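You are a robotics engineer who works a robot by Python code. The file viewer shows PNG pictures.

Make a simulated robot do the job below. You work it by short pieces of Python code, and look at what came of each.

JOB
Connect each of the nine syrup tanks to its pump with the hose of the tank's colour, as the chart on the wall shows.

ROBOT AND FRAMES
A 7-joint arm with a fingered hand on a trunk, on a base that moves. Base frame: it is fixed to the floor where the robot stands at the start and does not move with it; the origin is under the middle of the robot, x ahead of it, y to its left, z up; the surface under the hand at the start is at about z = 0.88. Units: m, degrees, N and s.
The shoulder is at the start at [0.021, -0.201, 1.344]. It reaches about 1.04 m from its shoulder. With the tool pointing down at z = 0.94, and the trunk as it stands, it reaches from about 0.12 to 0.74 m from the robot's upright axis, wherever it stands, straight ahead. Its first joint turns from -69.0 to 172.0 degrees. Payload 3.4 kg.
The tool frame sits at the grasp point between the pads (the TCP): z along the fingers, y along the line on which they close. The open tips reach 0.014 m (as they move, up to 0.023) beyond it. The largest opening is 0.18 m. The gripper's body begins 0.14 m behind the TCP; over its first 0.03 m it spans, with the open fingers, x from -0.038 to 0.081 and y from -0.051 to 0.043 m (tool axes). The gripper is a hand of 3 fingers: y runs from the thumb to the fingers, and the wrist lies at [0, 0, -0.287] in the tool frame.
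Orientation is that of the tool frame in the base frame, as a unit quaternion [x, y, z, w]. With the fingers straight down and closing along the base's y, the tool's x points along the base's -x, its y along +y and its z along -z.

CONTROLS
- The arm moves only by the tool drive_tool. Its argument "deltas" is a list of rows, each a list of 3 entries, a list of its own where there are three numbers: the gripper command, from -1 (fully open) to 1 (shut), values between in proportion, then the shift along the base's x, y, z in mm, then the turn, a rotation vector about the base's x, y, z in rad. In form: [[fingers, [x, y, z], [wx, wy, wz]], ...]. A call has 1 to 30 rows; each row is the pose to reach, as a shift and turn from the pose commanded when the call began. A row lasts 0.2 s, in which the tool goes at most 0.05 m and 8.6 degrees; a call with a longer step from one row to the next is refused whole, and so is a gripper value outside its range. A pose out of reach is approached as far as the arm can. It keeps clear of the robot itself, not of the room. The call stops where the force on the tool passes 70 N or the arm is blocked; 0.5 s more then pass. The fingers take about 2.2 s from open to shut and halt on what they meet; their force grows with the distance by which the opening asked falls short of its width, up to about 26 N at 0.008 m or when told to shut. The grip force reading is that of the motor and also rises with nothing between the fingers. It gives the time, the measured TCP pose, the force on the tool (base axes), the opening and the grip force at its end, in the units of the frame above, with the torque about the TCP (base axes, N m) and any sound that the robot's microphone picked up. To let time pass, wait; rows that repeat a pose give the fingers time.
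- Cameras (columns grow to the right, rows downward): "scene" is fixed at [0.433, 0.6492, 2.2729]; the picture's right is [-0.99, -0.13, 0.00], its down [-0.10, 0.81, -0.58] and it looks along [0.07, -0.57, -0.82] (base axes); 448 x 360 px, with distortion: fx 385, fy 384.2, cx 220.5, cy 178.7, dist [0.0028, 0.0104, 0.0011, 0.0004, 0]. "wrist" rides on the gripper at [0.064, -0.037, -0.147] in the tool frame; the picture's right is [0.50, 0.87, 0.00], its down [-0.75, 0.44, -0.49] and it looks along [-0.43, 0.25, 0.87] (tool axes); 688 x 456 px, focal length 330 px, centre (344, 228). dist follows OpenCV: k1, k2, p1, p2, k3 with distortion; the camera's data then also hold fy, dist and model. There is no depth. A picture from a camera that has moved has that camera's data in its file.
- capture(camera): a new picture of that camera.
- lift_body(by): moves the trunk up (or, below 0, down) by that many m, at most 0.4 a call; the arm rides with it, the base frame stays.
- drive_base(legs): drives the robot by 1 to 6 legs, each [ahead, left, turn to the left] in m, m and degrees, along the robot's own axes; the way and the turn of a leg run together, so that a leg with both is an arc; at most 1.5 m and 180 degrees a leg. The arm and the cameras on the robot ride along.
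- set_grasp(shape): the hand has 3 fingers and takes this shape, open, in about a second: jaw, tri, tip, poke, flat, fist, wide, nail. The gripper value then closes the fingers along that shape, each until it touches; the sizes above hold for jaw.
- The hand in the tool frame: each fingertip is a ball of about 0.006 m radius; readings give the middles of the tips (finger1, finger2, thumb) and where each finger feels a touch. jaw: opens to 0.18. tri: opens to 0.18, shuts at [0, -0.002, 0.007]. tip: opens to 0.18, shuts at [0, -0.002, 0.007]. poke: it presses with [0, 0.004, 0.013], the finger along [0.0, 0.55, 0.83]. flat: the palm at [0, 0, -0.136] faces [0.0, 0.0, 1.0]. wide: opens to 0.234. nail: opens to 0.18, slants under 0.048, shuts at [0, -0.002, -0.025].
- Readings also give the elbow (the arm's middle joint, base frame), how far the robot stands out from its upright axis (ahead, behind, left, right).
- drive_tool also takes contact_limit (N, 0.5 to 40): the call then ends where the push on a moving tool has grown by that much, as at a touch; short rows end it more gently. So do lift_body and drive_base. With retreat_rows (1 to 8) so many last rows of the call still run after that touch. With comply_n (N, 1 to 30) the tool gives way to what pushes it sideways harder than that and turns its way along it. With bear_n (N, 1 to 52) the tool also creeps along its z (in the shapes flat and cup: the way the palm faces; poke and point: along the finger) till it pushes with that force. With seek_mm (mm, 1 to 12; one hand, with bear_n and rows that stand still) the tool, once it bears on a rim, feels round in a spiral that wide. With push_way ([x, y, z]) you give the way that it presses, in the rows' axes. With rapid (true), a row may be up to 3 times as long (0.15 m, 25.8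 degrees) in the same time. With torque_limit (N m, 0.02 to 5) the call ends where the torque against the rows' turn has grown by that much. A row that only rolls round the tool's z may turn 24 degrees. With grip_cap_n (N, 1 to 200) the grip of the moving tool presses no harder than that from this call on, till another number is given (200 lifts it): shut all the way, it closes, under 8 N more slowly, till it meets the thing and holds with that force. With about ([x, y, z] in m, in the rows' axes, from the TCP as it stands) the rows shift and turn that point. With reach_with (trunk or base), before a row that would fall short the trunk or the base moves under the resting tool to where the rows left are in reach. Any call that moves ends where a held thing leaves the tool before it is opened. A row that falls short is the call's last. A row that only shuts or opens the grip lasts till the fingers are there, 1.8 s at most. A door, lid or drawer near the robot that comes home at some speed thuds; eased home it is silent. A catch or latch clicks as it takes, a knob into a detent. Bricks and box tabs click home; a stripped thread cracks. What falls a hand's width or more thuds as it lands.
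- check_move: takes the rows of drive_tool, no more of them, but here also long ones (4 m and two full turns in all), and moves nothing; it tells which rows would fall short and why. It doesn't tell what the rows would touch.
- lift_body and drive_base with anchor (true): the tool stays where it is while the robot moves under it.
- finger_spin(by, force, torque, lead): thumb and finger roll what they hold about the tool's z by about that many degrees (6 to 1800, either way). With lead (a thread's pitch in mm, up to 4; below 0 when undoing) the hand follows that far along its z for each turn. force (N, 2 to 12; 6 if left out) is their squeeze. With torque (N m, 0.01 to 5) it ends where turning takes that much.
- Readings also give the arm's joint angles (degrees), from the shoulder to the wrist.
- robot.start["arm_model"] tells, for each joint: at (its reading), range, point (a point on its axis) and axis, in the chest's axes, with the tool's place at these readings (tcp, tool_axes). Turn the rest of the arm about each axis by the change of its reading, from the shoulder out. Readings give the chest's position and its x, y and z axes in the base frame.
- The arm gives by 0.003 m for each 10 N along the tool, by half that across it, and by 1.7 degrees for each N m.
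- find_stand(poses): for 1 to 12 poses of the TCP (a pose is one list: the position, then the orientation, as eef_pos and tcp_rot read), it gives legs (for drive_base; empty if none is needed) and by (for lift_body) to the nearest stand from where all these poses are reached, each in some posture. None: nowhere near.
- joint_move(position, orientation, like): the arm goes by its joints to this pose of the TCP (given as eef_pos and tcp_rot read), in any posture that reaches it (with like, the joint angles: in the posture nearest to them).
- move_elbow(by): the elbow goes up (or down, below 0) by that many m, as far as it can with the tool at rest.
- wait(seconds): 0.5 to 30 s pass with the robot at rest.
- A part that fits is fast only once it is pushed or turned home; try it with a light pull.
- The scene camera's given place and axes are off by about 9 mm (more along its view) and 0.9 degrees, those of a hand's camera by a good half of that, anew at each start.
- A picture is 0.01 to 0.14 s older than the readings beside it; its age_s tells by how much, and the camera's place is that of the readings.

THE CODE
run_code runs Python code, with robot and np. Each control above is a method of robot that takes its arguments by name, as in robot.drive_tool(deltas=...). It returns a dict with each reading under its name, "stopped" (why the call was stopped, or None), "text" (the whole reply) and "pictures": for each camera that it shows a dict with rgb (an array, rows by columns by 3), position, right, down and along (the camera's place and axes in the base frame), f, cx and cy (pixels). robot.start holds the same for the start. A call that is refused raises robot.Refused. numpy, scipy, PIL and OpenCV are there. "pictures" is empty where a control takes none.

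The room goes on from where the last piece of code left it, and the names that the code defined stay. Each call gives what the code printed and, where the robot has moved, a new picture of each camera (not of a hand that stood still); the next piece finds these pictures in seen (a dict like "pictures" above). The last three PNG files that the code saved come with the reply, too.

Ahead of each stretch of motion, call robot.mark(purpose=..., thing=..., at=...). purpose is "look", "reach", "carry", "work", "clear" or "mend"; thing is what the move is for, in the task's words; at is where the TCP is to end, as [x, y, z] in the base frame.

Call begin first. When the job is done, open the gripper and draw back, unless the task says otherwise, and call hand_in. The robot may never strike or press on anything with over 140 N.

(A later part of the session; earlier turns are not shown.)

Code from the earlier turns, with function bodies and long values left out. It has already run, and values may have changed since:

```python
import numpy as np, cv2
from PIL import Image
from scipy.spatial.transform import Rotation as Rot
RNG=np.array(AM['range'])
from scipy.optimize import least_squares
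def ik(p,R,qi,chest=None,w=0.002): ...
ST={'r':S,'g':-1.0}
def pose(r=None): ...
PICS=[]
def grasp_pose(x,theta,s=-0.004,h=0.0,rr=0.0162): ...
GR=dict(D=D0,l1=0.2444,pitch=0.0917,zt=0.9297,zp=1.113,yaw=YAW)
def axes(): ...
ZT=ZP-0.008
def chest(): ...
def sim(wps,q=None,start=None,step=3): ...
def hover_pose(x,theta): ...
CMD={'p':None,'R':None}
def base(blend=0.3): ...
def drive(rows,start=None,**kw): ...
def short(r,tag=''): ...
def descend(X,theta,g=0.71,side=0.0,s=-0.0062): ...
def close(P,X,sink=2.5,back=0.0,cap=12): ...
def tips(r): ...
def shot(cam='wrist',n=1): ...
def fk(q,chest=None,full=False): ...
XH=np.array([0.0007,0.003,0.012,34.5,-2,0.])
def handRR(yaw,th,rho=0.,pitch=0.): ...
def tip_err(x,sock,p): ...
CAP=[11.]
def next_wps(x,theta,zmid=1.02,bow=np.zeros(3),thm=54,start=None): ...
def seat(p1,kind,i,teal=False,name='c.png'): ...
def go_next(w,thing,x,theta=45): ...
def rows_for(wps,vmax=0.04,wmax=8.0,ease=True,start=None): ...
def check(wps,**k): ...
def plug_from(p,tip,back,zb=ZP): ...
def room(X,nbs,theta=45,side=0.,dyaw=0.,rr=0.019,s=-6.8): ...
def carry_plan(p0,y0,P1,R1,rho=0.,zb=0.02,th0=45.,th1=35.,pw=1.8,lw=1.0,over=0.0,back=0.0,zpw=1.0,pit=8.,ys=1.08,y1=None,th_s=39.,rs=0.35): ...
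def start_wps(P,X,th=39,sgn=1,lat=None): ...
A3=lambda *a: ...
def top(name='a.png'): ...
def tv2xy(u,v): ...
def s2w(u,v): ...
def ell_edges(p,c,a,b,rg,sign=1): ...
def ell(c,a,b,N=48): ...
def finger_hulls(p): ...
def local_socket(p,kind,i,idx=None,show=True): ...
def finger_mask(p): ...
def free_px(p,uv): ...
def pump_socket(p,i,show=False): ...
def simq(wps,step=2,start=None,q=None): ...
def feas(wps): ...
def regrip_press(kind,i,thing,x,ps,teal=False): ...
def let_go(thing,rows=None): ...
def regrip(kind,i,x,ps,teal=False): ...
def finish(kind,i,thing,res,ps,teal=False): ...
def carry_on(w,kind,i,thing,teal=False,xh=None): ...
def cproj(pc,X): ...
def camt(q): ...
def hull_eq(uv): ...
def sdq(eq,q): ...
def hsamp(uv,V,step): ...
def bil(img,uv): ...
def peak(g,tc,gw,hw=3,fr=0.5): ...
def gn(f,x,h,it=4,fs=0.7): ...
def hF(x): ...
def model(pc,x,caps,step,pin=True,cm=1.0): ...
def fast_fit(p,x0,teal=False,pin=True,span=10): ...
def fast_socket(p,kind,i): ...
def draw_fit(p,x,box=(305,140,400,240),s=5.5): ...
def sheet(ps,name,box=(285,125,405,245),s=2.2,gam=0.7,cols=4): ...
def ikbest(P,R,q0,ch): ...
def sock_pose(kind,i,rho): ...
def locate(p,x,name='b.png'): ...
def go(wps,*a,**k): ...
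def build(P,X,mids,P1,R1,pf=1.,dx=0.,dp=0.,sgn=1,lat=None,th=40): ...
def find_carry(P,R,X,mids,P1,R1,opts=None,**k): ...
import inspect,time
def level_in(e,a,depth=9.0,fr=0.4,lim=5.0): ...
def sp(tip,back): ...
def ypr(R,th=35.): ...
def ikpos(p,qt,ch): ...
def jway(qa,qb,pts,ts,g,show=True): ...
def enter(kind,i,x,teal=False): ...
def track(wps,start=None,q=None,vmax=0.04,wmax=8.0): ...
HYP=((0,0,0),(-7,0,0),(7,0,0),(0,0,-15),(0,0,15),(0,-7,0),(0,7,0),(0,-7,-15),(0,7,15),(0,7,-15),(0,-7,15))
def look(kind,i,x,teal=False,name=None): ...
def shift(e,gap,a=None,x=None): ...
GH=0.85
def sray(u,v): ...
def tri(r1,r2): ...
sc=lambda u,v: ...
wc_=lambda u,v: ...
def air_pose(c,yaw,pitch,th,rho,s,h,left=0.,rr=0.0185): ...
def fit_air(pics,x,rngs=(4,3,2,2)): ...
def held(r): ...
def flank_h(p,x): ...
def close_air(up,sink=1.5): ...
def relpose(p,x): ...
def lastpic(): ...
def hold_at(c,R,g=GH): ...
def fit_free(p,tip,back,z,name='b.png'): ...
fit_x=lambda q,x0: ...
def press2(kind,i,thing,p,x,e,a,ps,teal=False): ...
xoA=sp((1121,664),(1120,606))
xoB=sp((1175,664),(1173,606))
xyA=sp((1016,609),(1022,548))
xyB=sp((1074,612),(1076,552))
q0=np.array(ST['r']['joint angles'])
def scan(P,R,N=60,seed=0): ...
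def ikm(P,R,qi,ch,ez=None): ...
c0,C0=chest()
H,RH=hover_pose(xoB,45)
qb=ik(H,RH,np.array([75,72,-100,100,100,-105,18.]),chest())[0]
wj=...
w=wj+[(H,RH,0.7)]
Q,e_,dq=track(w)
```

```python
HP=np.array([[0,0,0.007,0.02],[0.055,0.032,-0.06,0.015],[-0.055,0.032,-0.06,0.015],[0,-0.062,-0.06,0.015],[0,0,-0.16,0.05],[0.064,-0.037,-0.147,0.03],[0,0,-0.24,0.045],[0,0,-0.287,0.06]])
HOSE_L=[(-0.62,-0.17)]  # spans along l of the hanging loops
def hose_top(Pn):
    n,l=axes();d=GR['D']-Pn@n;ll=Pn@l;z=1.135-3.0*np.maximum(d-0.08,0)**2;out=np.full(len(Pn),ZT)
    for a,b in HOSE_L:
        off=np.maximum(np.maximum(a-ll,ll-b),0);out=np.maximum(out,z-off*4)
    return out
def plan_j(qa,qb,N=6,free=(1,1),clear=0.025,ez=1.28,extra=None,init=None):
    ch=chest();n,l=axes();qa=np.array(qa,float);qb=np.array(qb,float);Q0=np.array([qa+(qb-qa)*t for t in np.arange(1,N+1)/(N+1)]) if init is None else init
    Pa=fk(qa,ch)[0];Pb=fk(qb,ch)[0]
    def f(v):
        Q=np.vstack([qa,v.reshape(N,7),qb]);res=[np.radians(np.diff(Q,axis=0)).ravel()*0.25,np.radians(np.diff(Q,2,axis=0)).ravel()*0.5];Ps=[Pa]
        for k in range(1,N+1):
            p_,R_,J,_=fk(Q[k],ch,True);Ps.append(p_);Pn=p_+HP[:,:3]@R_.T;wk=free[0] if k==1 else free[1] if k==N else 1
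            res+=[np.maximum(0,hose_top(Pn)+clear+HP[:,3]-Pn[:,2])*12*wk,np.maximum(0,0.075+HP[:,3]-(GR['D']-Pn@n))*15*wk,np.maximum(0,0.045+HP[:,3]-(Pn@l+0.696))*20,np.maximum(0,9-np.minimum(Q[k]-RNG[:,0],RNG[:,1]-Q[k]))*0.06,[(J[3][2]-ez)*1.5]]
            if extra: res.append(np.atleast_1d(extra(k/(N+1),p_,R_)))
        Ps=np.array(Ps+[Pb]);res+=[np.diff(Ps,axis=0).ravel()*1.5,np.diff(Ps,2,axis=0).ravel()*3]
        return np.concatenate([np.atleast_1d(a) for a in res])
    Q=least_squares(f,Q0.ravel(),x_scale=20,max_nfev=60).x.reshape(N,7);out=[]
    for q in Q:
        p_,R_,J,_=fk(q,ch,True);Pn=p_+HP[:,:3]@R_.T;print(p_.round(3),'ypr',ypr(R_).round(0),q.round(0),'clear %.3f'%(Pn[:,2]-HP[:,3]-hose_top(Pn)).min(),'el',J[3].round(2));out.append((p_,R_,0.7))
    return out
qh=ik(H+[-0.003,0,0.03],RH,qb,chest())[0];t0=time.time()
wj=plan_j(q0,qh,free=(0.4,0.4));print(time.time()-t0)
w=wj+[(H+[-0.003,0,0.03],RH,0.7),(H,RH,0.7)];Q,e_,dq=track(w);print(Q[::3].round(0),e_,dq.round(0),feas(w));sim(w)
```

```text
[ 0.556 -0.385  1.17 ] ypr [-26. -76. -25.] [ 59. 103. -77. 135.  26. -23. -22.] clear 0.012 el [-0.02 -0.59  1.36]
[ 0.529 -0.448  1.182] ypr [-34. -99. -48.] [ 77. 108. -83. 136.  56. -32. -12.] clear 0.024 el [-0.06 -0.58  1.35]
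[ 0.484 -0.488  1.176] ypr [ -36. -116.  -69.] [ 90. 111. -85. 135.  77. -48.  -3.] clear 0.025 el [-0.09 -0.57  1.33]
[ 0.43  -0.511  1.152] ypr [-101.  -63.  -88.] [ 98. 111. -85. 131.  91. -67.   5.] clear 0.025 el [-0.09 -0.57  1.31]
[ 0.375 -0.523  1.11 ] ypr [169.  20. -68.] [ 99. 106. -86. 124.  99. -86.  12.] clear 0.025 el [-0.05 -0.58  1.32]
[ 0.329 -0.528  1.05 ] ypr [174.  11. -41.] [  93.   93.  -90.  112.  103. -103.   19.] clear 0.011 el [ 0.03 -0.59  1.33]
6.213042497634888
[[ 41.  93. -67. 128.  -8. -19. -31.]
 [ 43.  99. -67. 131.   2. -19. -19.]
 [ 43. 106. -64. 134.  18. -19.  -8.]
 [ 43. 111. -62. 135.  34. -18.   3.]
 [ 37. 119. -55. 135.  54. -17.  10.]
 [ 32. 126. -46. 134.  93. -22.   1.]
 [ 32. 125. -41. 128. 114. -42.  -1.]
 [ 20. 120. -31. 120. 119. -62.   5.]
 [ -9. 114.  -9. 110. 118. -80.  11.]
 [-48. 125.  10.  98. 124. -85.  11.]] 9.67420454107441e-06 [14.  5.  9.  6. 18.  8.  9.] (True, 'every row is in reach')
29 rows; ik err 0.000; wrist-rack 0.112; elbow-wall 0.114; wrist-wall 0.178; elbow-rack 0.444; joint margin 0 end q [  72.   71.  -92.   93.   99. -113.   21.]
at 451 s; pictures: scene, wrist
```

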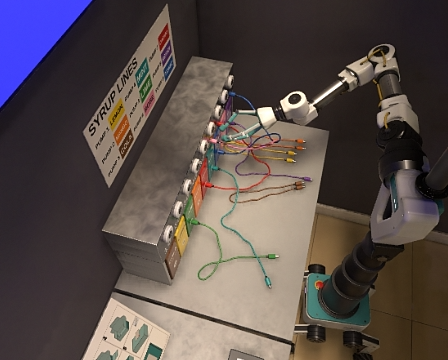

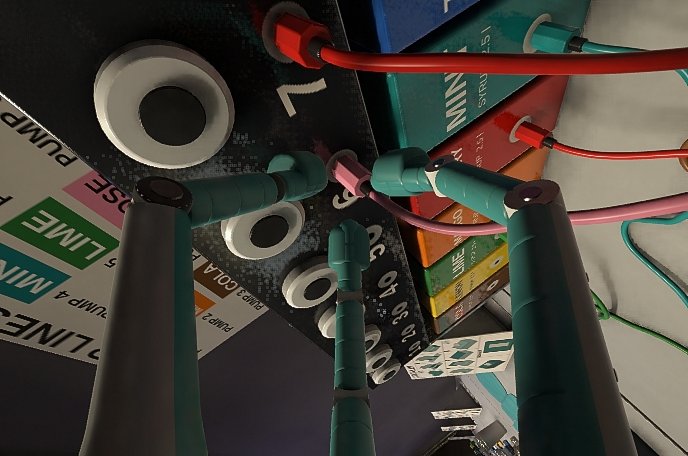

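```python
robot.mark(purpose='reach',thing='mango hose plug',at=grasp_pose(xoB,45)[0].tolist());r=go(w);print(r['joint angles'],r['elbow'])
p=shot(n=2);XB=locate(p,xoB,'b.png');XA=locate(p,xoA,'c.png');print(room(XB,[XA]))
```

```text
go t 457.9 pos [0.306, -0.5268, 0.9361] F [0.0, 0.3, -0.2] w 0.0287 grip 0.1 [] 
[-62.6, 129.3, 16.1, 91.1, 125.9, -84.2, 9.9] [0.2585, -0.4962, 1.4159]
plug [  0.2752  -0.5431 179.9726] moved [-2.9  0.8 -2. ] rms 0.27 frac 0.84
plug [  0.2754  -0.5015 178.7676] moved [-1.6  0.8 -2.2] rms 0.33 frac 0.67
[np.float64(3.8)]
at 458 s; pictures: scene, wrist, b.png, c.png
```

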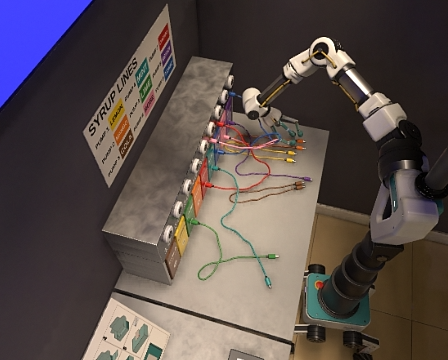

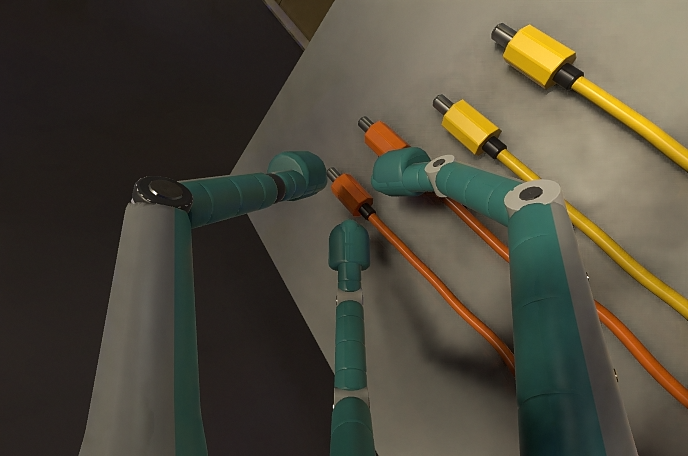

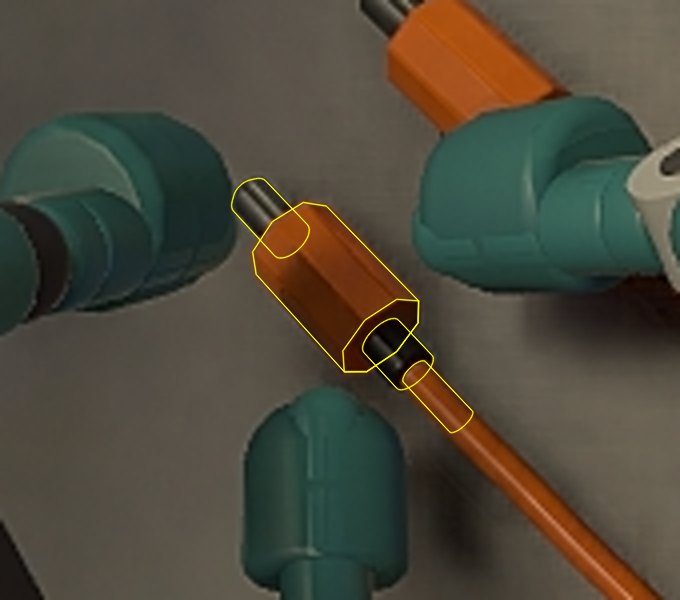

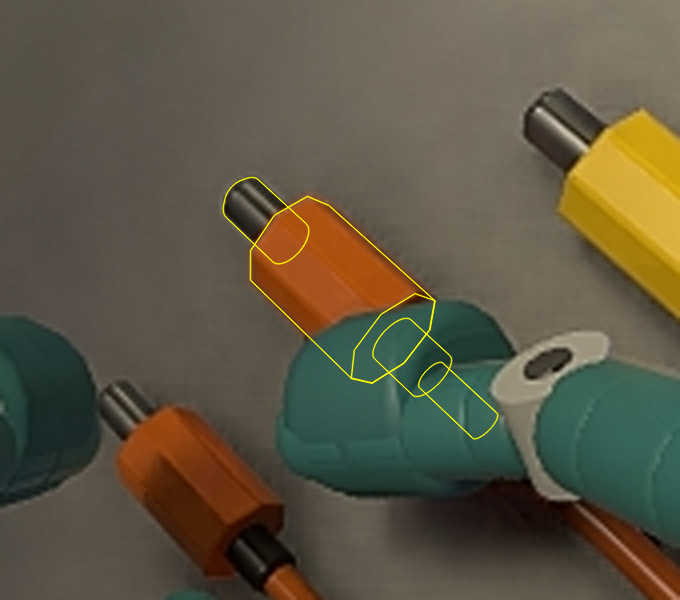

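```python
XyB=locate(p,xyB,'b.png');XyA=locate(p,xyA,'c.png')
X=XB;P,R=grasp_pose(X,45,s=-0.0072);print(feas([(P,R,0.7)]))
def stage1(end,yw):
    Pe,Re=grasp_pose(np.r_[end,yw],42,s=-0.0072)
    return start_wps(P,X,sgn=-1,th=41)+[(A3(0.255,-0.47,0.965),handRR(180+(yw-180)*0.3,38,-8,3),GH),(A3(0.265,-0.33,0.975),handRR(180+(yw-180)*0.65,38,-10,3),GH),((Pe+A3(0.265,-0.33,0))/2*[1,1,0]+[0,0,0.955],handRR(180+(yw-180)*0.9,38,-5,0),GH),(Pe+[0,0,0.02],Re,GH),(Pe+[0,0,0.003],Re,GH)]
for yw in (165,150,135,120):
    w_=[(P,R,0.7)]+stage1([0.32,-0.10],yw);Q,e_,dq=track(w_);print(yw,feas(w_),round(e_,3),Q[-1].round(0),Q[:,4].max().round(0),Q[:,0].min().round(0))
```

```text
plug [  0.3125  -0.4651 177.016 ] moved [-5.1  1.7 -1.1] rms 0.63 frac 0.88
plug [  0.3168  -0.4228 176.6356] moved [-1.9  0.5  2.1] rms 0.43 frac 0.88
(True, 'every row is in reach')
165 (False, 'would fall short: row 12, 13, 14, 15, 16 (row 12: joint 1, 2 at its end (1 is at the shoulder); short by 0.037 m and 2.0 degrees; another posture of the arm reaches the last pose; with reach_with the robot looks for a place from which the rows are in reach)') 0.36 [-66. 147.  35. 120. 140. -42.  59.] 149.0 -66.0
150 (False, 'would fall short: row 13, 14, 15, 16 (row 13: joint 1, 2 at its end (1 is at the shoulder); short by 0.011 m and 0.0 degrees; another posture of the arm reaches the last pose; with reach_with the robot looks for a place from which the rows are in reach)') 0.245 [-66. 147.  32. 117. 151. -40.  59.] 160.0 -66.0
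135 (False, 'would fall short: row 15, 16 (row 15: joint 1, 2, 5 at its end (1 is at the shoulder); short by 0.03 m and 2.0 degrees; another posture of the arm reaches the last pose; with reach_with the robot looks for a place from which the rows are in reach)') 0.132 [-66. 147.  28. 114. 163. -38.  56.] 164.0 -66.0
120 (False, 'would fall short: row 3, 16 (row 3: joint 1 at its end (1 is at the shoulder); short by 0.011 m and 4.0 degrees; another posture of the arm reaches the last pose; with reach_with the robot looks for a place from which the rows are in reach)') 0.076 [-66. 141.  27. 118. 164. -32.  64.] 164.0 -66.0
at 458 s; pictures: scene, wrist, b.png, c.png
```

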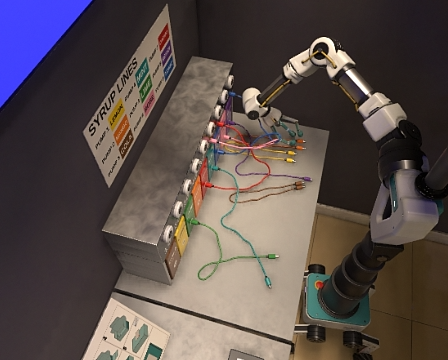

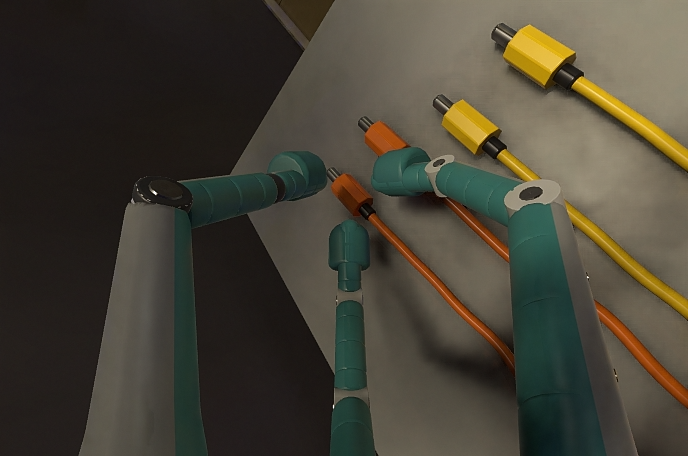

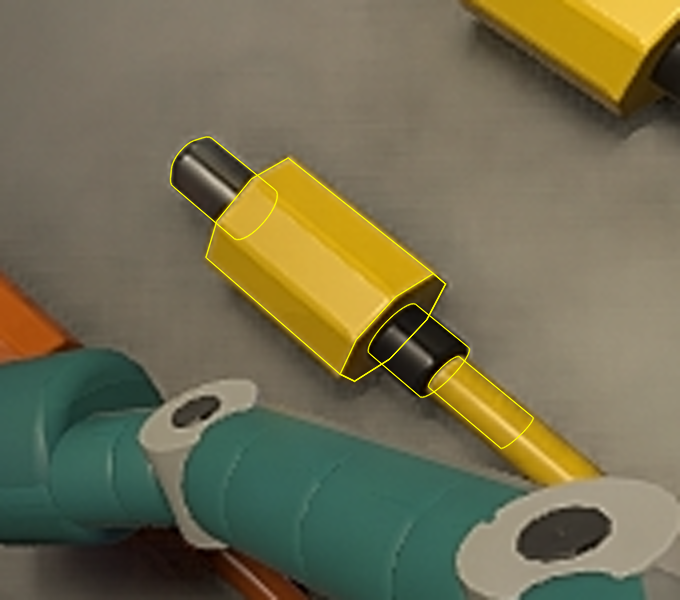

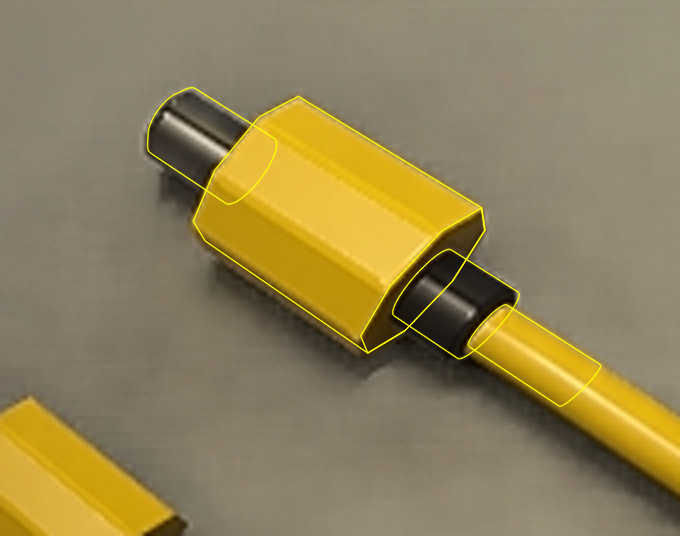

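```python
def stage1(end,yw,zc=0.955,th=44):
    Pe,Re=grasp_pose(np.r_[end,yw],th,s=-0.0072);d=yw-180
    return start_wps(P,X,sgn=-1,th=42,lat=np.zeros(3))[:1]+[(P+[-0.012,0.012,0.04],handRR(176,42,0,0),GH),(A3(0.25,-0.45,zc),handRR(180+d*0.35,41,0,0),GH),(A3(0.255,-0.32,zc),handRR(180+d*0.7,41,0,0),GH),((Pe*0.65+A3(0.255,-0.32,0)*0.35)*[1,1,0]+[0,0,zc-0.015],handRR(180+d*0.93,42,0,0),GH),(Pe+[0,0,0.016],Re,GH),(Pe+[0,0,0.003],Re,GH)]
for end in ([0.30,-0.12],[0.30,-0.15],[0.30,-0.18],[0.33,-0.15],[0.27,-0.15]):
    for yw in (140,128,116):
        w_=[(P,R,0.7)]+stage1(end,yw);f_=feas(w_);Q,e_,dq=track(w_);print(end,yw,f_[0],f_[1][18:95] if not f_[0] else '',round(e_,3),Q[-1].round(0))
```

```text
[0.3, -0.12] 140 False row 15 (row 15: joint 1, 2 at its end (1 is at the shoulder); short by 0.019  0.083 [-66. 147.  27. 115. 160. -41.  55.]
[0.3, -0.12] 128 True  0.028 [-66. 143.  25. 116. 164. -38.  57.]
[0.3, -0.12] 116 True  0.007 [-66. 136.  24. 120. 164. -32.  62.]
[0.3, -0.15] 140 False row 14 (row 14: joint 1, 2, 5 at its end (1 is at the shoulder); short by 0.0 0.04 [-66. 147.  24. 111. 163. -46.  49.]
[0.3, -0.15] 128 True  0.006 [-66. 140.  24. 113. 164. -43.  54.]
[0.3, -0.15] 116 True  0.005 [-64. 133.  21. 118. 164. -35.  60.]
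[0.3, -0.18] 140 True  0.013 [-66. 146.  21. 108. 164. -50.  45.]
[0.3, -0.18] 128 True  0.012 [-65. 138.  21. 112. 164. -46.  51.]
[0.3, -0.18] 116 True  0.011 [-62. 131.  18. 116. 164. -39.  57.]
[0.33, -0.15] 140 False row 15 (row 15: joint 1, 2, 5 at its end (1 is at the shoulder); short by 0.0 0.082 [-66. 147.  25. 108. 162. -47.  50.]
[0.33, -0.15] 128 False row 15 (row 15: joint 1, 5 at its end (1 is at the shoulder); short by 0.007  0.037 [-66. 142.  25. 110. 164. -44.  55.]
[0.33, -0.15] 116 True  0.011 [-66. 134.  25. 113. 164. -39.  61.]
[0.27, -0.15] 140 True  0.008 [-66. 147.  22. 114. 164. -45.  48.]
[0.27, -0.15] 128 True  0.008 [-64. 140.  21. 118. 164. -39.  53.]
[0.27, -0.15] 116 True  0.006 [-62. 133.  18. 123. 164. -31.  58.]
at 458 s; pictures: scene, wrist
```

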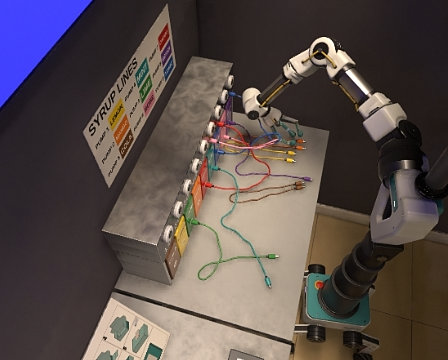

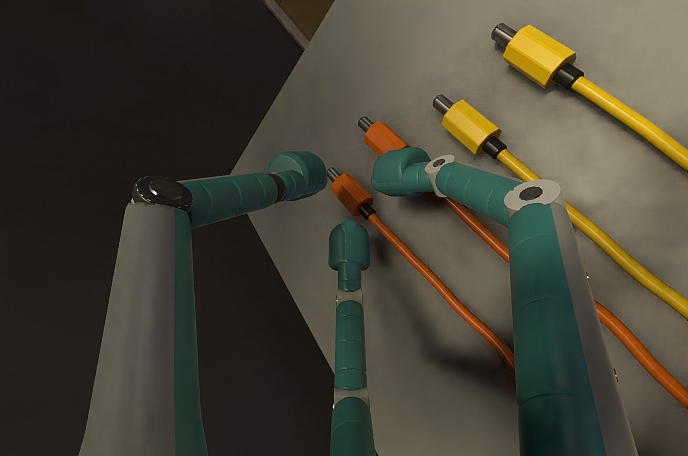

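```python
w1=stage1([0.29,-0.135],117);print(feas([(P,R,0.7)]+w1))
P,R,okd=descend(X,45,s=-0.0072)
if okd:
    r=close(P,X,sink=5,cap=CAP[0]);t=np.array(r['fingertips'])*1000
    if held(r) and (t[0,1]+t[1,1])/2-t[2,1]>14:
        robot.mark(purpose='carry',thing='mango hose plug',at=w1[-1][0].tolist());r=go(w1,vmax=0.045,wmax=8);tips(r);print(r['joint angles'])
        p=shot();x=fast_fit2(p,XH,hyp=HYP);print((x[:3]*1000).round(1),x[3:].round(1),p['fit'],(p['pos']+p['R']@x[:3]).round(4));Image.fromarray(draw_fit(p,x)).save('b.png')
top()
```

```text
(True, 'every row is in reach')
over t 459.4 pos [0.2837, -0.5428, 0.9012] F [-0.6, -0.1, -0.5] w 0.0264 grip 0.1 [] 
touch t 460.2 pos [0.2822, -0.5434, 0.9007] F [0.4, 0.8, -0.3] w 0.0264 grip 0.0 [] 
   off (mm, along/side/up) [-0.6  0.3  3.2] tip heights [0.0101, 0.0102, 0.0304]
close t 461.6 pos [0.2847, -0.5435, 0.8969] F [0.8, 0.2, 2.2] w 0.0193 grip 11.2 ['mean force: [0.07, -0.04, 1.14]', 'touch: [[0.0077, 0.0034, 0.0067], [-0.0084, 0.0048, 0.0058], [0.0002, -0.0071, 0.0085]]'] 
   tips [[11.9, 3.3, 5.7], [-12.0, 5.2, 5.9], [0.3, -10.0, 3.8]] D 14.2
go t 464.6 pos [0.2917, -0.1412, 0.9009] F [0.8, -0.1, 0.0] w 0.0181 grip 10.9 ['touch: [[0.0076, 0.0053, 0.0064], [-0.0096, 0.0057, 0.006], [-0.0007, -0.0051, 0.0082]]'] 
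   tips [[12.1, 6.3, 5.4], [-11.8, 5.3, 5.6], [0.1, -8.7, 6.0]] D 14.5
[-66.1, 128.7, 26.8, 123.0, 151.2, -34.0, 70.7]
[-0.   2.1 14.2] [39.5 -0.2  1.8] (146, 0.42) [ 0.2864 -0.1334  0.8875]
at 465 s; pictures: scene, wrist, b.png, a.png
```

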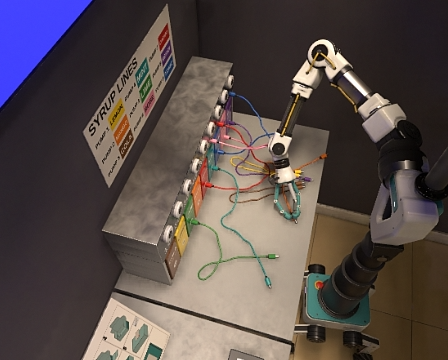

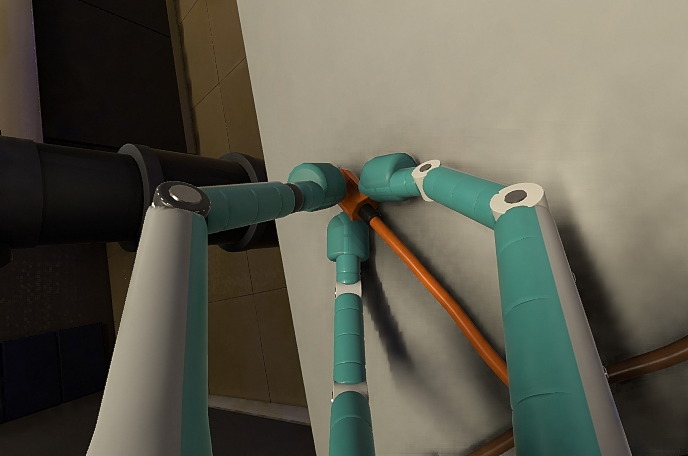

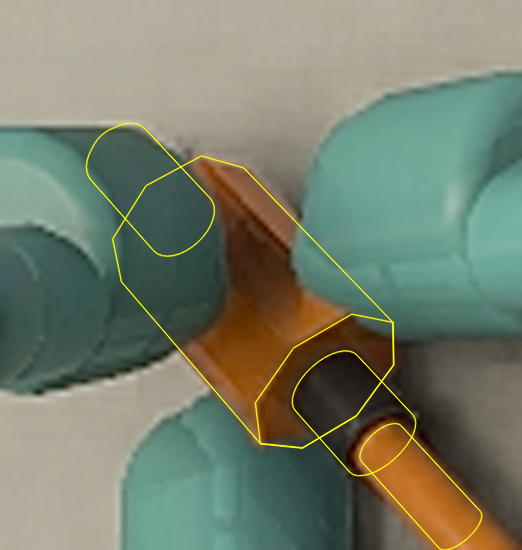

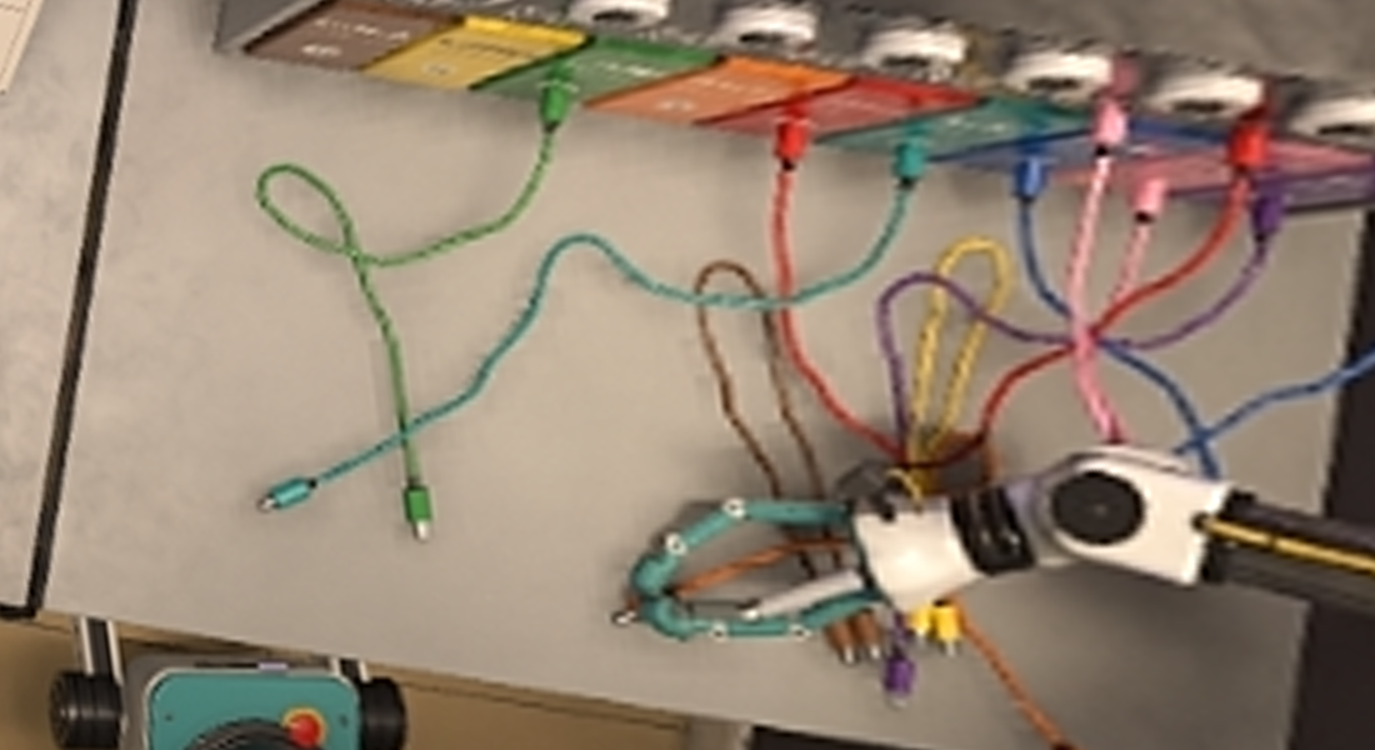

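```python
pS=PICS[-1];cr=pS['rgb'][130:225,235:340];Image.fromarray(cv2.resize(cr,None,fx=10,fy=10,interpolation=cv2.INTER_CUBIC)).save('b.png');print(CMD['p'],pose()[0])
```

```text
[ 0.293  -0.1409  0.9005] [ 0.2917 -0.1412  0.9009]
at 465 s; pictures: b.png
```

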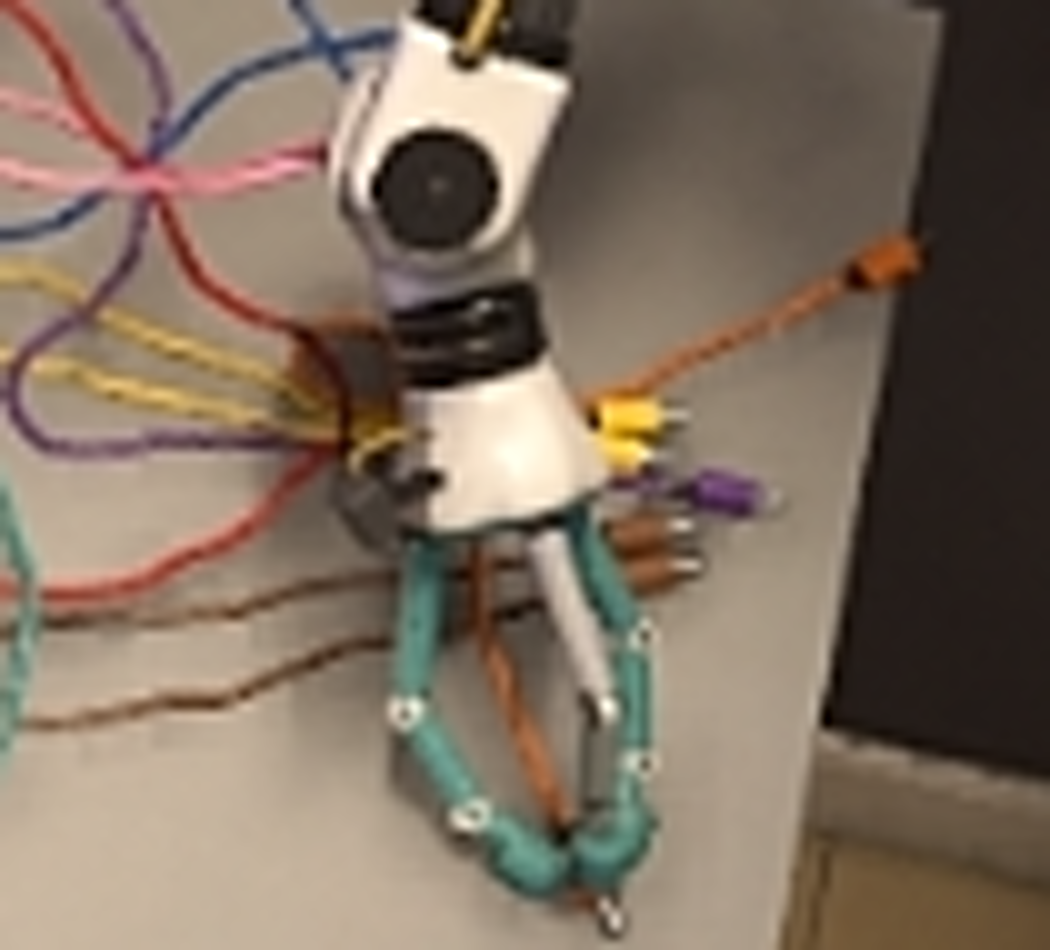

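```python
pp,Rc=base(0);up_=A3(0,0,1.);robot.mark(purpose='clear',thing='mango hose plug',at=(pp+[0,-0.01,0.05]).tolist());Z=[0,0,0]
r=drive([[GH,[0,0,-2],Z],[0.76,[0,0,-2.5],Z],[0.70,[0,0,0],Z],[0.69,[2,-3,12],Z],[0.69,[6,-10,35],Z],[0.69,[8,-14,55],Z]]);short(r,'release');print(r['joint angles'])
p=shot(n=2);Image.fromarray(p['rgb']).save('w.png');top()
```

```text
release t 466.4 pos [0.2987, -0.1552, 0.9541] F [0.5, -0.3, 0.4] w 0.0277 grip 0.0 [] 
[-56.3, 123.6, 25.4, 126.1, 148.7, -40.9, 76.5]
at 466 s; pictures: scene, wrist, w.png, a.png
```

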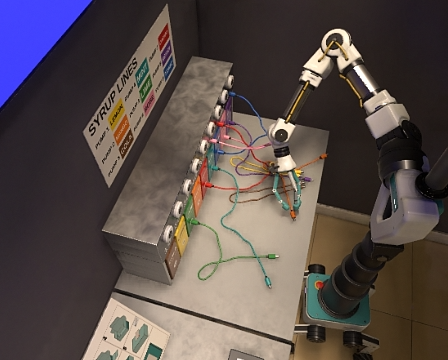

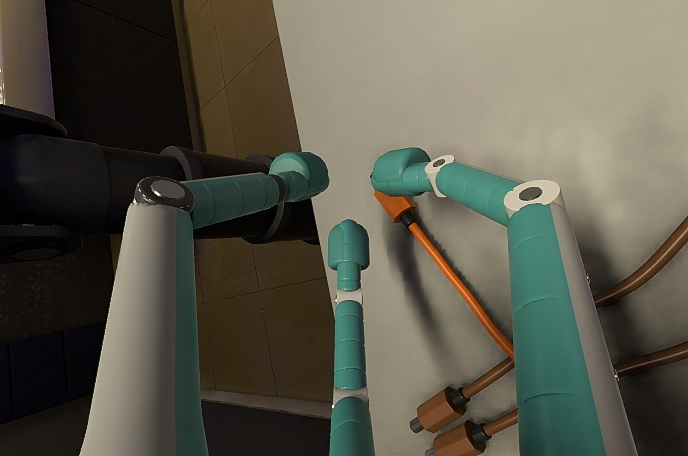

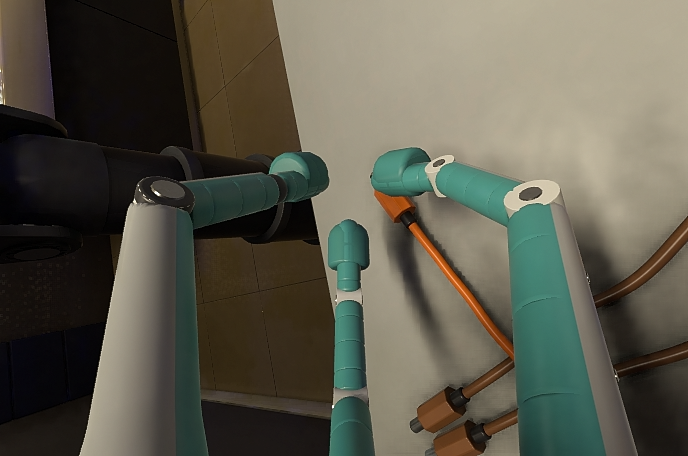

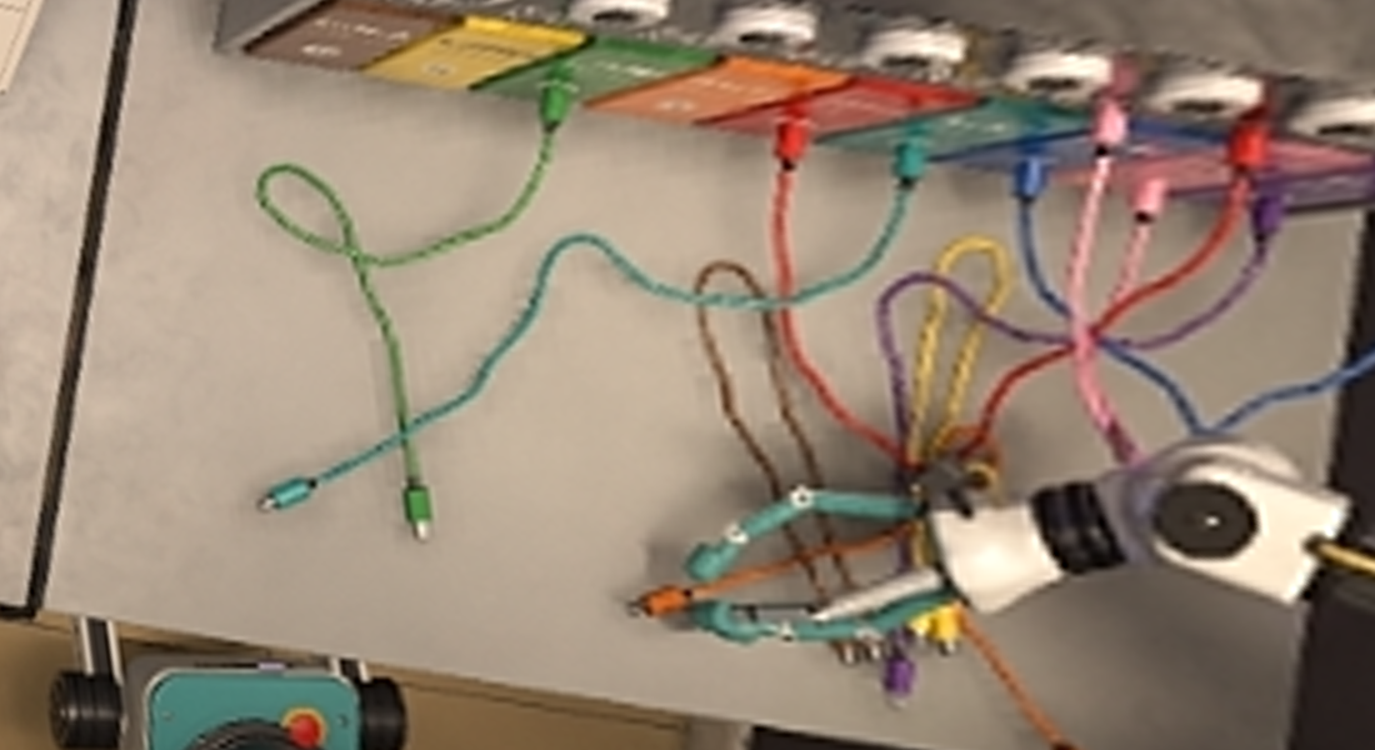

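```python
xo=sp((630,609),(692,598));print(xo);H,RH=hover_pose(xo,45);q0=np.array(ST['r']['joint angles']);print(H)
def jsim(qa,qb,N=10):
    n,l=axes()
    for t in np.linspace(0,1,N+1):
        q=qa+(qb-qa)*t;p_,R_,J,_=fk(q,chest(),True);Pn=p_+HP[:,:3]@R_.T
        print('%.1f'%t,p_.round(3),'low %.3f'%(Pn[:,2]-HP[:,3]).min(),'clear %.3f'%(Pn[:,2]-HP[:,3]-hose_top(Pn)).min(),'el',J[3].round(2),'wr',J[5].round(2),'ypr',ypr(R_).round(0))
for qi in ([60,83,-91,104,-50,65,-112],[30,85,-60,110,-55,65,-105]):
    qb,e_=ik(H+[0,0,0.017],RH,np.array(qi,float),chest());print(qb.round(0),e_);jsim(q0,qb)
```

```text
[  0.2893  -0.1457 101.7731]
[ 0.3105 -0.1681  0.9374]
[ 60.  82. -92. 115. -57.  53. -93.] 3.6503080175808158e-06
0.0 [ 0.296 -0.152  0.955] low 0.930 clear 0.031 el [ 0.22 -0.52  1.43] wr [ 0.39 -0.34  1.15] ypr [117.   0.  -9.]
0.1 [ 0.395 -0.248  0.936] low 0.910 clear -0.129 el [ 0.18 -0.54  1.44] wr [ 0.4  -0.4   1.18] ypr [121.  27. -30.]
0.2 [ 0.48  -0.329  0.958] low 0.932 clear -0.183 el [ 0.14 -0.55  1.45] wr [ 0.4  -0.45  1.21] ypr [121.  53. -54.]
0.3 [ 0.539 -0.381  1.002] low 0.977 clear -0.157 el [ 0.1  -0.56  1.44] wr [ 0.39 -0.48  1.22] ypr [ 97. 100. -76.]
0.4 [ 0.571 -0.395  1.051] low 1.027 clear -0.108 el [ 0.07 -0.58  1.42] wr [ 0.38 -0.5   1.23] ypr [   3. -144.  -71.]
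0.5 [ 0.576 -0.373  1.09 ] low 1.066 clear -0.068 el [ 0.05 -0.58  1.4 ] wr [ 0.36 -0.51  1.23] ypr [  -6. -110.  -49.]
0.6 [ 0.556 -0.321  1.111] low 1.071 clear -0.047 el [ 0.04 -0.59  1.37] wr [ 0.36 -0.5   1.22] ypr [  3. -89. -27.]
0.7 [ 0.512 -0.255  1.108] low 1.056 clear -0.040 el [ 0.04 -0.59  1.34] wr [ 0.35 -0.47  1.21] ypr [ 20. -67.  -9.]
0.8 [ 0.448 -0.194  1.079] low 1.030 clear -0.047 el [ 0.05 -0.59  1.31] wr [ 0.35 -0.44  1.19] ypr [ 44. -43.   2.]
0.9 [ 0.375 -0.159  1.025] low 0.998 clear -0.052 el [ 0.07 -0.59  1.29] wr [ 0.35 -0.4   1.17] ypr [ 72. -19.   1.]
1.0 [ 0.311 -0.168  0.954] low 0.929 clear -0.051 el [ 0.09 -0.58  1.28] wr [ 0.35 -0.37  1.16] ypr [102.   0. -10.]
[ 31.  80. -61. 115. -61.  58. -90.] 2.6118681840144844e-06
0.0 [ 0.296 -0.152  0.955] low 0.930 clear 0.031 el [ 0.22 -0.52  1.43] wr [ 0.39 -0.34  1.15] ypr [117.   0.  -9.]
0.1 [ 0.399 -0.234  0.935] low 0.909 clear -0.132 el [ 0.19 -0.53  1.44] wr [ 0.4  -0.39  1.18] ypr [121.  28. -29.]
0.2 [ 0.489 -0.302  0.957] low 0.931 clear -0.186 el [ 0.15 -0.55  1.44] wr [ 0.41 -0.43  1.2 ] ypr [120.  56. -53.]
0.3 [ 0.555 -0.342  1.006] low 0.981 clear -0.154 el [ 0.12 -0.56  1.43] wr [ 0.4  -0.46  1.22] ypr [ 93. 107. -74.]
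0.4 [ 0.588 -0.351  1.062] low 1.033 clear -0.099 el [ 0.09 -0.57  1.41] wr [ 0.39 -0.48  1.23] ypr [  13. -150.  -69.]
0.5 [ 0.589 -0.328  1.108] low 1.078 clear -0.055 el [ 0.07 -0.58  1.39] wr [ 0.38 -0.48  1.23] ypr [   2. -113.  -46.]
0.6 [ 0.561 -0.282  1.132] low 1.085 clear -0.026 el [ 0.05 -0.59  1.36] wr [ 0.37 -0.48  1.23] ypr [  9. -90. -24.]
0.7 [ 0.508 -0.228  1.127] low 1.073 clear -0.022 el [ 0.05 -0.59  1.33] wr [ 0.37 -0.46  1.22] ypr [ 25. -68.  -7.]
0.8 [ 0.44  -0.181  1.092] low 1.042 clear -0.032 el [ 0.05 -0.59  1.31] wr [ 0.36 -0.43  1.2 ] ypr [ 47. -43.   3.]
0.9 [ 0.368 -0.157  1.03 ] low 1.004 clear -0.043 el [ 0.06 -0.58  1.28] wr [ 0.35 -0.4   1.18] ypr [ 75. -18.   1.]
1.0 [ 0.311 -0.168  0.954] low 0.929 clear -0.051 el [ 0.08 -0.58  1.26] wr [ 0.35 -0.37  1.16] ypr [102.   0. -10.]
at 466 s; pictures: none, as the robot has not moved
```

```python
def plan_lin(qa,qb,fixS=False,wS=0.35,wE=0.35):
    ch=chest();n,l=axes();Pa=fk(qa,ch)[0];Pb=fk(qb,ch)[0]
    def f(v):
        S=qa if fixS else v[:7];E=v[7:];res=[np.radians(v[:7]-qa)*wS,np.radians(E-qb)*wE];PS,PE=fk(S,ch)[0],fk(E,ch)[0];res+=[(PS-Pa)*2,(PE-Pb)*2]
        for t in np.linspace(0,1,9):
            q=S+(E-S)*t;p_,R_,J,_=fk(q,ch,True);Pn=p_+HP[:,:3]@R_.T;d=PE-PS;k=np.clip((p_-PS)@d/(d@d+1e-9),0,1)
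            res+=[np.maximum(0,np.maximum(hose_top(Pn)+0.03,ZT+0.075)+HP[:,3]-Pn[:,2])*15,np.maximum(0,0.08+HP[:,3]-(GR['D']-Pn@n))*15,np.maximum(0,8-np.minimum(q-RNG[:,0],RNG[:,1]-q))*0.08,[max(0,np.linalg.norm(p_-PS-d*k)-0.13)*15,max(0,min(PS[2],PE[2])-0.03-p_[2])*15]]
        return np.concatenate(res)
    S0=qa.copy();E0=qb.copy();S0[5]*=0.5;E0[5]*=0.5
    v=least_squares(f,np.r_[S0,E0],x_scale=20,max_nfev=80).x;return (qa if fixS else v[:7]),v[7:]
qb=ik(H,RH,np.array([45,82,-76,115,-59,56,-92.]),chest())[0];S,E=plan_lin(q0,qb);print(S.round(0),E.round(0));jsim(S,E)
PS,RS=fk(S,chest());w=[(PS,RS,0.7)];Q,e_,dq=track(w);print(Q[-1].round(0),e_,feas(w));print('to S');jsim(q0,S,3);print('from E');jsim(E,qb,3)
```

```text
[-58. 111.  36. 137. 126.  -9.  79.] [ 28.  98. -64. 136. -72.  36. -91.]
0.0 [ 0.443 -0.081  1.048] low 1.009 clear 0.087 el [ 0.17 -0.56  1.39] wr [ 0.37 -0.32  1.19] ypr [98. 42. -5.]
0.1 [ 0.484 -0.118  1.063] low 1.031 clear 0.028 el [ 0.15 -0.56  1.4 ] wr [ 0.37 -0.34  1.21] ypr [103.  72. -24.]
0.2 [ 0.51  -0.142  1.091] low 1.067 clear 0.010 el [ 0.13 -0.57  1.4 ] wr [ 0.38 -0.36  1.23] ypr [ 97. 104. -44.]
0.3 [ 0.516 -0.153  1.121] low 1.077 clear 0.059 el [ 0.11 -0.57  1.41] wr [ 0.37 -0.37  1.24] ypr [ 73. 153. -58.]
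0.4 [ 0.503 -0.151  1.146] low 1.099 clear 0.024 el [ 0.09 -0.57  1.41] wr [ 0.36 -0.37  1.25] ypr [  39. -149.  -55.]
0.5 [ 0.473 -0.142  1.157] low 1.113 clear 0.057 el [ 0.07 -0.58  1.41] wr [ 0.34 -0.38  1.26] ypr [  25. -110.  -39.]
0.6 [ 0.431 -0.13   1.152] low 1.113 clear 0.074 el [ 0.06 -0.58  1.4 ] wr [ 0.32 -0.37  1.26] ypr [ 28. -81. -22.]
0.7 [ 0.381 -0.122  1.128] low 1.084 clear 0.086 el [ 0.05 -0.58  1.39] wr [ 0.3  -0.37  1.26] ypr [ 40. -55.  -9.]
0.8 [ 0.33  -0.124  1.088] low 1.058 clear 0.115 el [ 0.03 -0.59  1.38] wr [ 0.28 -0.36  1.25] ypr [ 58. -29.  -4.]
0.9 [ 0.284 -0.139  1.036] low 1.012 clear 0.090 el [ 0.03 -0.59  1.37] wr [ 0.25 -0.35  1.23] ypr [79. -4. -7.]
1.0 [ 0.249 -0.17   0.979] low 0.953 clear 0.075 el [ 0.02 -0.59  1.36] wr [ 0.23 -0.34  1.21] ypr [ 99.  15. -19.]
[-55. 114.  34. 135. 142.  -9.  66.] 8.800984273528007e-07 (True, 'every row is in reach')
to S
0.0 [ 0.296 -0.152  0.955] low 0.930 clear 0.031 el [ 0.22 -0.52  1.43] wr [ 0.39 -0.34  1.15] ypr [117.   0.  -9.]
0.3 [ 0.346 -0.126  0.964] low 0.939 clear 0.020 el [ 0.21 -0.53  1.41] wr [ 0.38 -0.33  1.16] ypr [111.  14. -10.]
0.7 [ 0.397 -0.101  0.995] low 0.971 clear 0.021 el [ 0.19 -0.54  1.4 ] wr [ 0.37 -0.32  1.18] ypr [105.  28.  -9.]
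1.0 [ 0.443 -0.081  1.048] low 1.009 clear 0.087 el [ 0.17 -0.56  1.39] wr [ 0.37 -0.32  1.19] ypr [98. 42. -5.]
from E
0.0 [ 0.249 -0.17   0.979] low 0.953 clear 0.075 el [ 0.02 -0.59  1.36] wr [ 0.23 -0.34  1.21] ypr [ 99.  15. -19.]
0.3 [ 0.271 -0.175  0.961] low 0.935 clear 0.025 el [ 0.04 -0.59  1.32] wr [ 0.27 -0.36  1.18] ypr [ 99.  10. -17.]
0.7 [ 0.291 -0.174  0.947] low 0.921 clear -0.029 el [ 0.06 -0.59  1.29] wr [ 0.31 -0.36  1.16] ypr [100.   5. -13.]
1.0 [ 0.311 -0.168  0.937] low 0.912 clear -0.068 el [ 0.09 -0.58  1.26] wr [ 0.35 -0.37  1.14] ypr [102.   0. -10.]
at 466 s; pictures: scene, wrist
```

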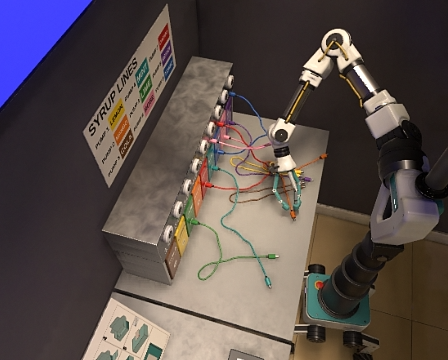

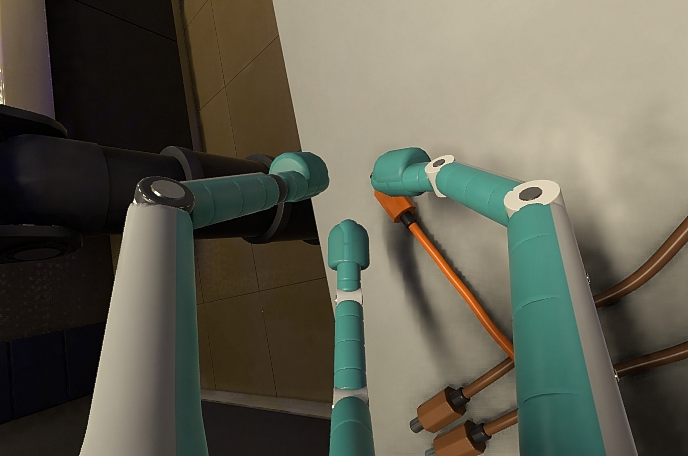

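```python
src=inspect.getsource(plan_lin).replace("res+=[(PS-Pa)*2,(PE-Pb)*2]","res+=[(PS-Pa)*2,(PE-Pb)*2,[max(0,E[1]-84)*0.1,max(0,48-E[0])*0.1]]");exec(src)
qb=ik(H,RH,np.array([60,82,-92,115,-57,53,-93.]),chest())[0];S,E=plan_lin(q0,qb);print(S.round(0),E.round(0))
PS,RS=fk(S,chest());w=[((pose()[0]+PS)/2+[0,0,0.01],Rot.from_matrix(np.stack([pose()[1],RS])).mean().as_matrix(),0.7),(PS,RS,0.7)];okf,t=feas(w);print(PS,t)
if okf:
    robot.mark(purpose='reach',thing='mango hose plug',at=grasp_pose(xo,45)[0].tolist());r=go(w);q0=np.array(r['joint angles']);print(q0)
    S,E=plan_lin(q0,qb,True);print(E.round(0));jsim(q0,E)
```

```text
[-58. 111.  34. 137. 113.  -3.  74.] [ 48.  84. -82. 134. -77.  38. -94.]
[ 0.4639 -0.0847  1.0514] every row is in reach
go t 468.6 pos [0.4632, -0.0862, 1.0497] F [-0.3, 0.9, -0.7] w 0.0285 grip 0.0 [] 
[-55.6 113.4  32.8 135.9 130.9  -3.3  59.1]
[ 48.  85. -61. 132. -95.  19. -98.]
0.0 [ 0.461 -0.083  1.052] low 1.010 clear 0.080 el [ 0.18 -0.55  1.4 ] wr [ 0.37 -0.32  1.19] ypr [101.  57. -12.]
0.1 [ 0.509 -0.128  1.087] low 1.063 clear 0.032 el [ 0.15 -0.56  1.41] wr [ 0.38 -0.35  1.22] ypr [100.  89. -34.]
0.2 [ 0.538 -0.159  1.132] low 1.093 clear 0.034 el [ 0.12 -0.57  1.41] wr [ 0.38 -0.37  1.25] ypr [ 81. 133. -53.]
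0.3 [ 0.549 -0.174  1.178] low 1.127 clear 0.006 el [ 0.09 -0.58  1.41] wr [ 0.38 -0.38  1.28] ypr [  41. -164.  -55.]
0.4 [ 0.542 -0.175  1.214] low 1.161 clear 0.047 el [ 0.07 -0.58  1.39] wr [ 0.37 -0.39  1.3 ] ypr [  18. -118.  -39.]
0.5 [ 0.523 -0.165  1.235] low 1.181 clear 0.088 el [ 0.06 -0.58  1.38] wr [ 0.35 -0.38  1.31] ypr [ 15. -86. -17.]
0.6 [ 0.498 -0.149  1.239] low 1.179 clear 0.112 el [ 0.05 -0.59  1.36] wr [ 0.33 -0.37  1.32] ypr [ 23. -57.   3.]
0.7 [ 0.474 -0.131  1.224] low 1.178 clear 0.150 el [ 0.04 -0.59  1.34] wr [ 0.32 -0.35  1.31] ypr [ 41. -24.  15.]
0.8 [ 0.457 -0.116  1.196] low 1.161 clear 0.189 el [ 0.05 -0.59  1.32] wr [ 0.3  -0.34  1.3 ] ypr [63. 13. 14.]
0.9 [ 0.453 -0.109  1.159] low 1.111 clear 0.173 el [ 0.06 -0.59  1.31] wr [ 0.3  -0.32  1.28] ypr [80. 45. -0.]
1.0 [ 0.465 -0.112  1.125] low 1.087 clear 0.145 el [ 0.08 -0.58  1.3 ] wr [ 0.29 -0.31  1.25] ypr [ 87.  75. -22.]
at 469 s; pictures: scene, wrist
```

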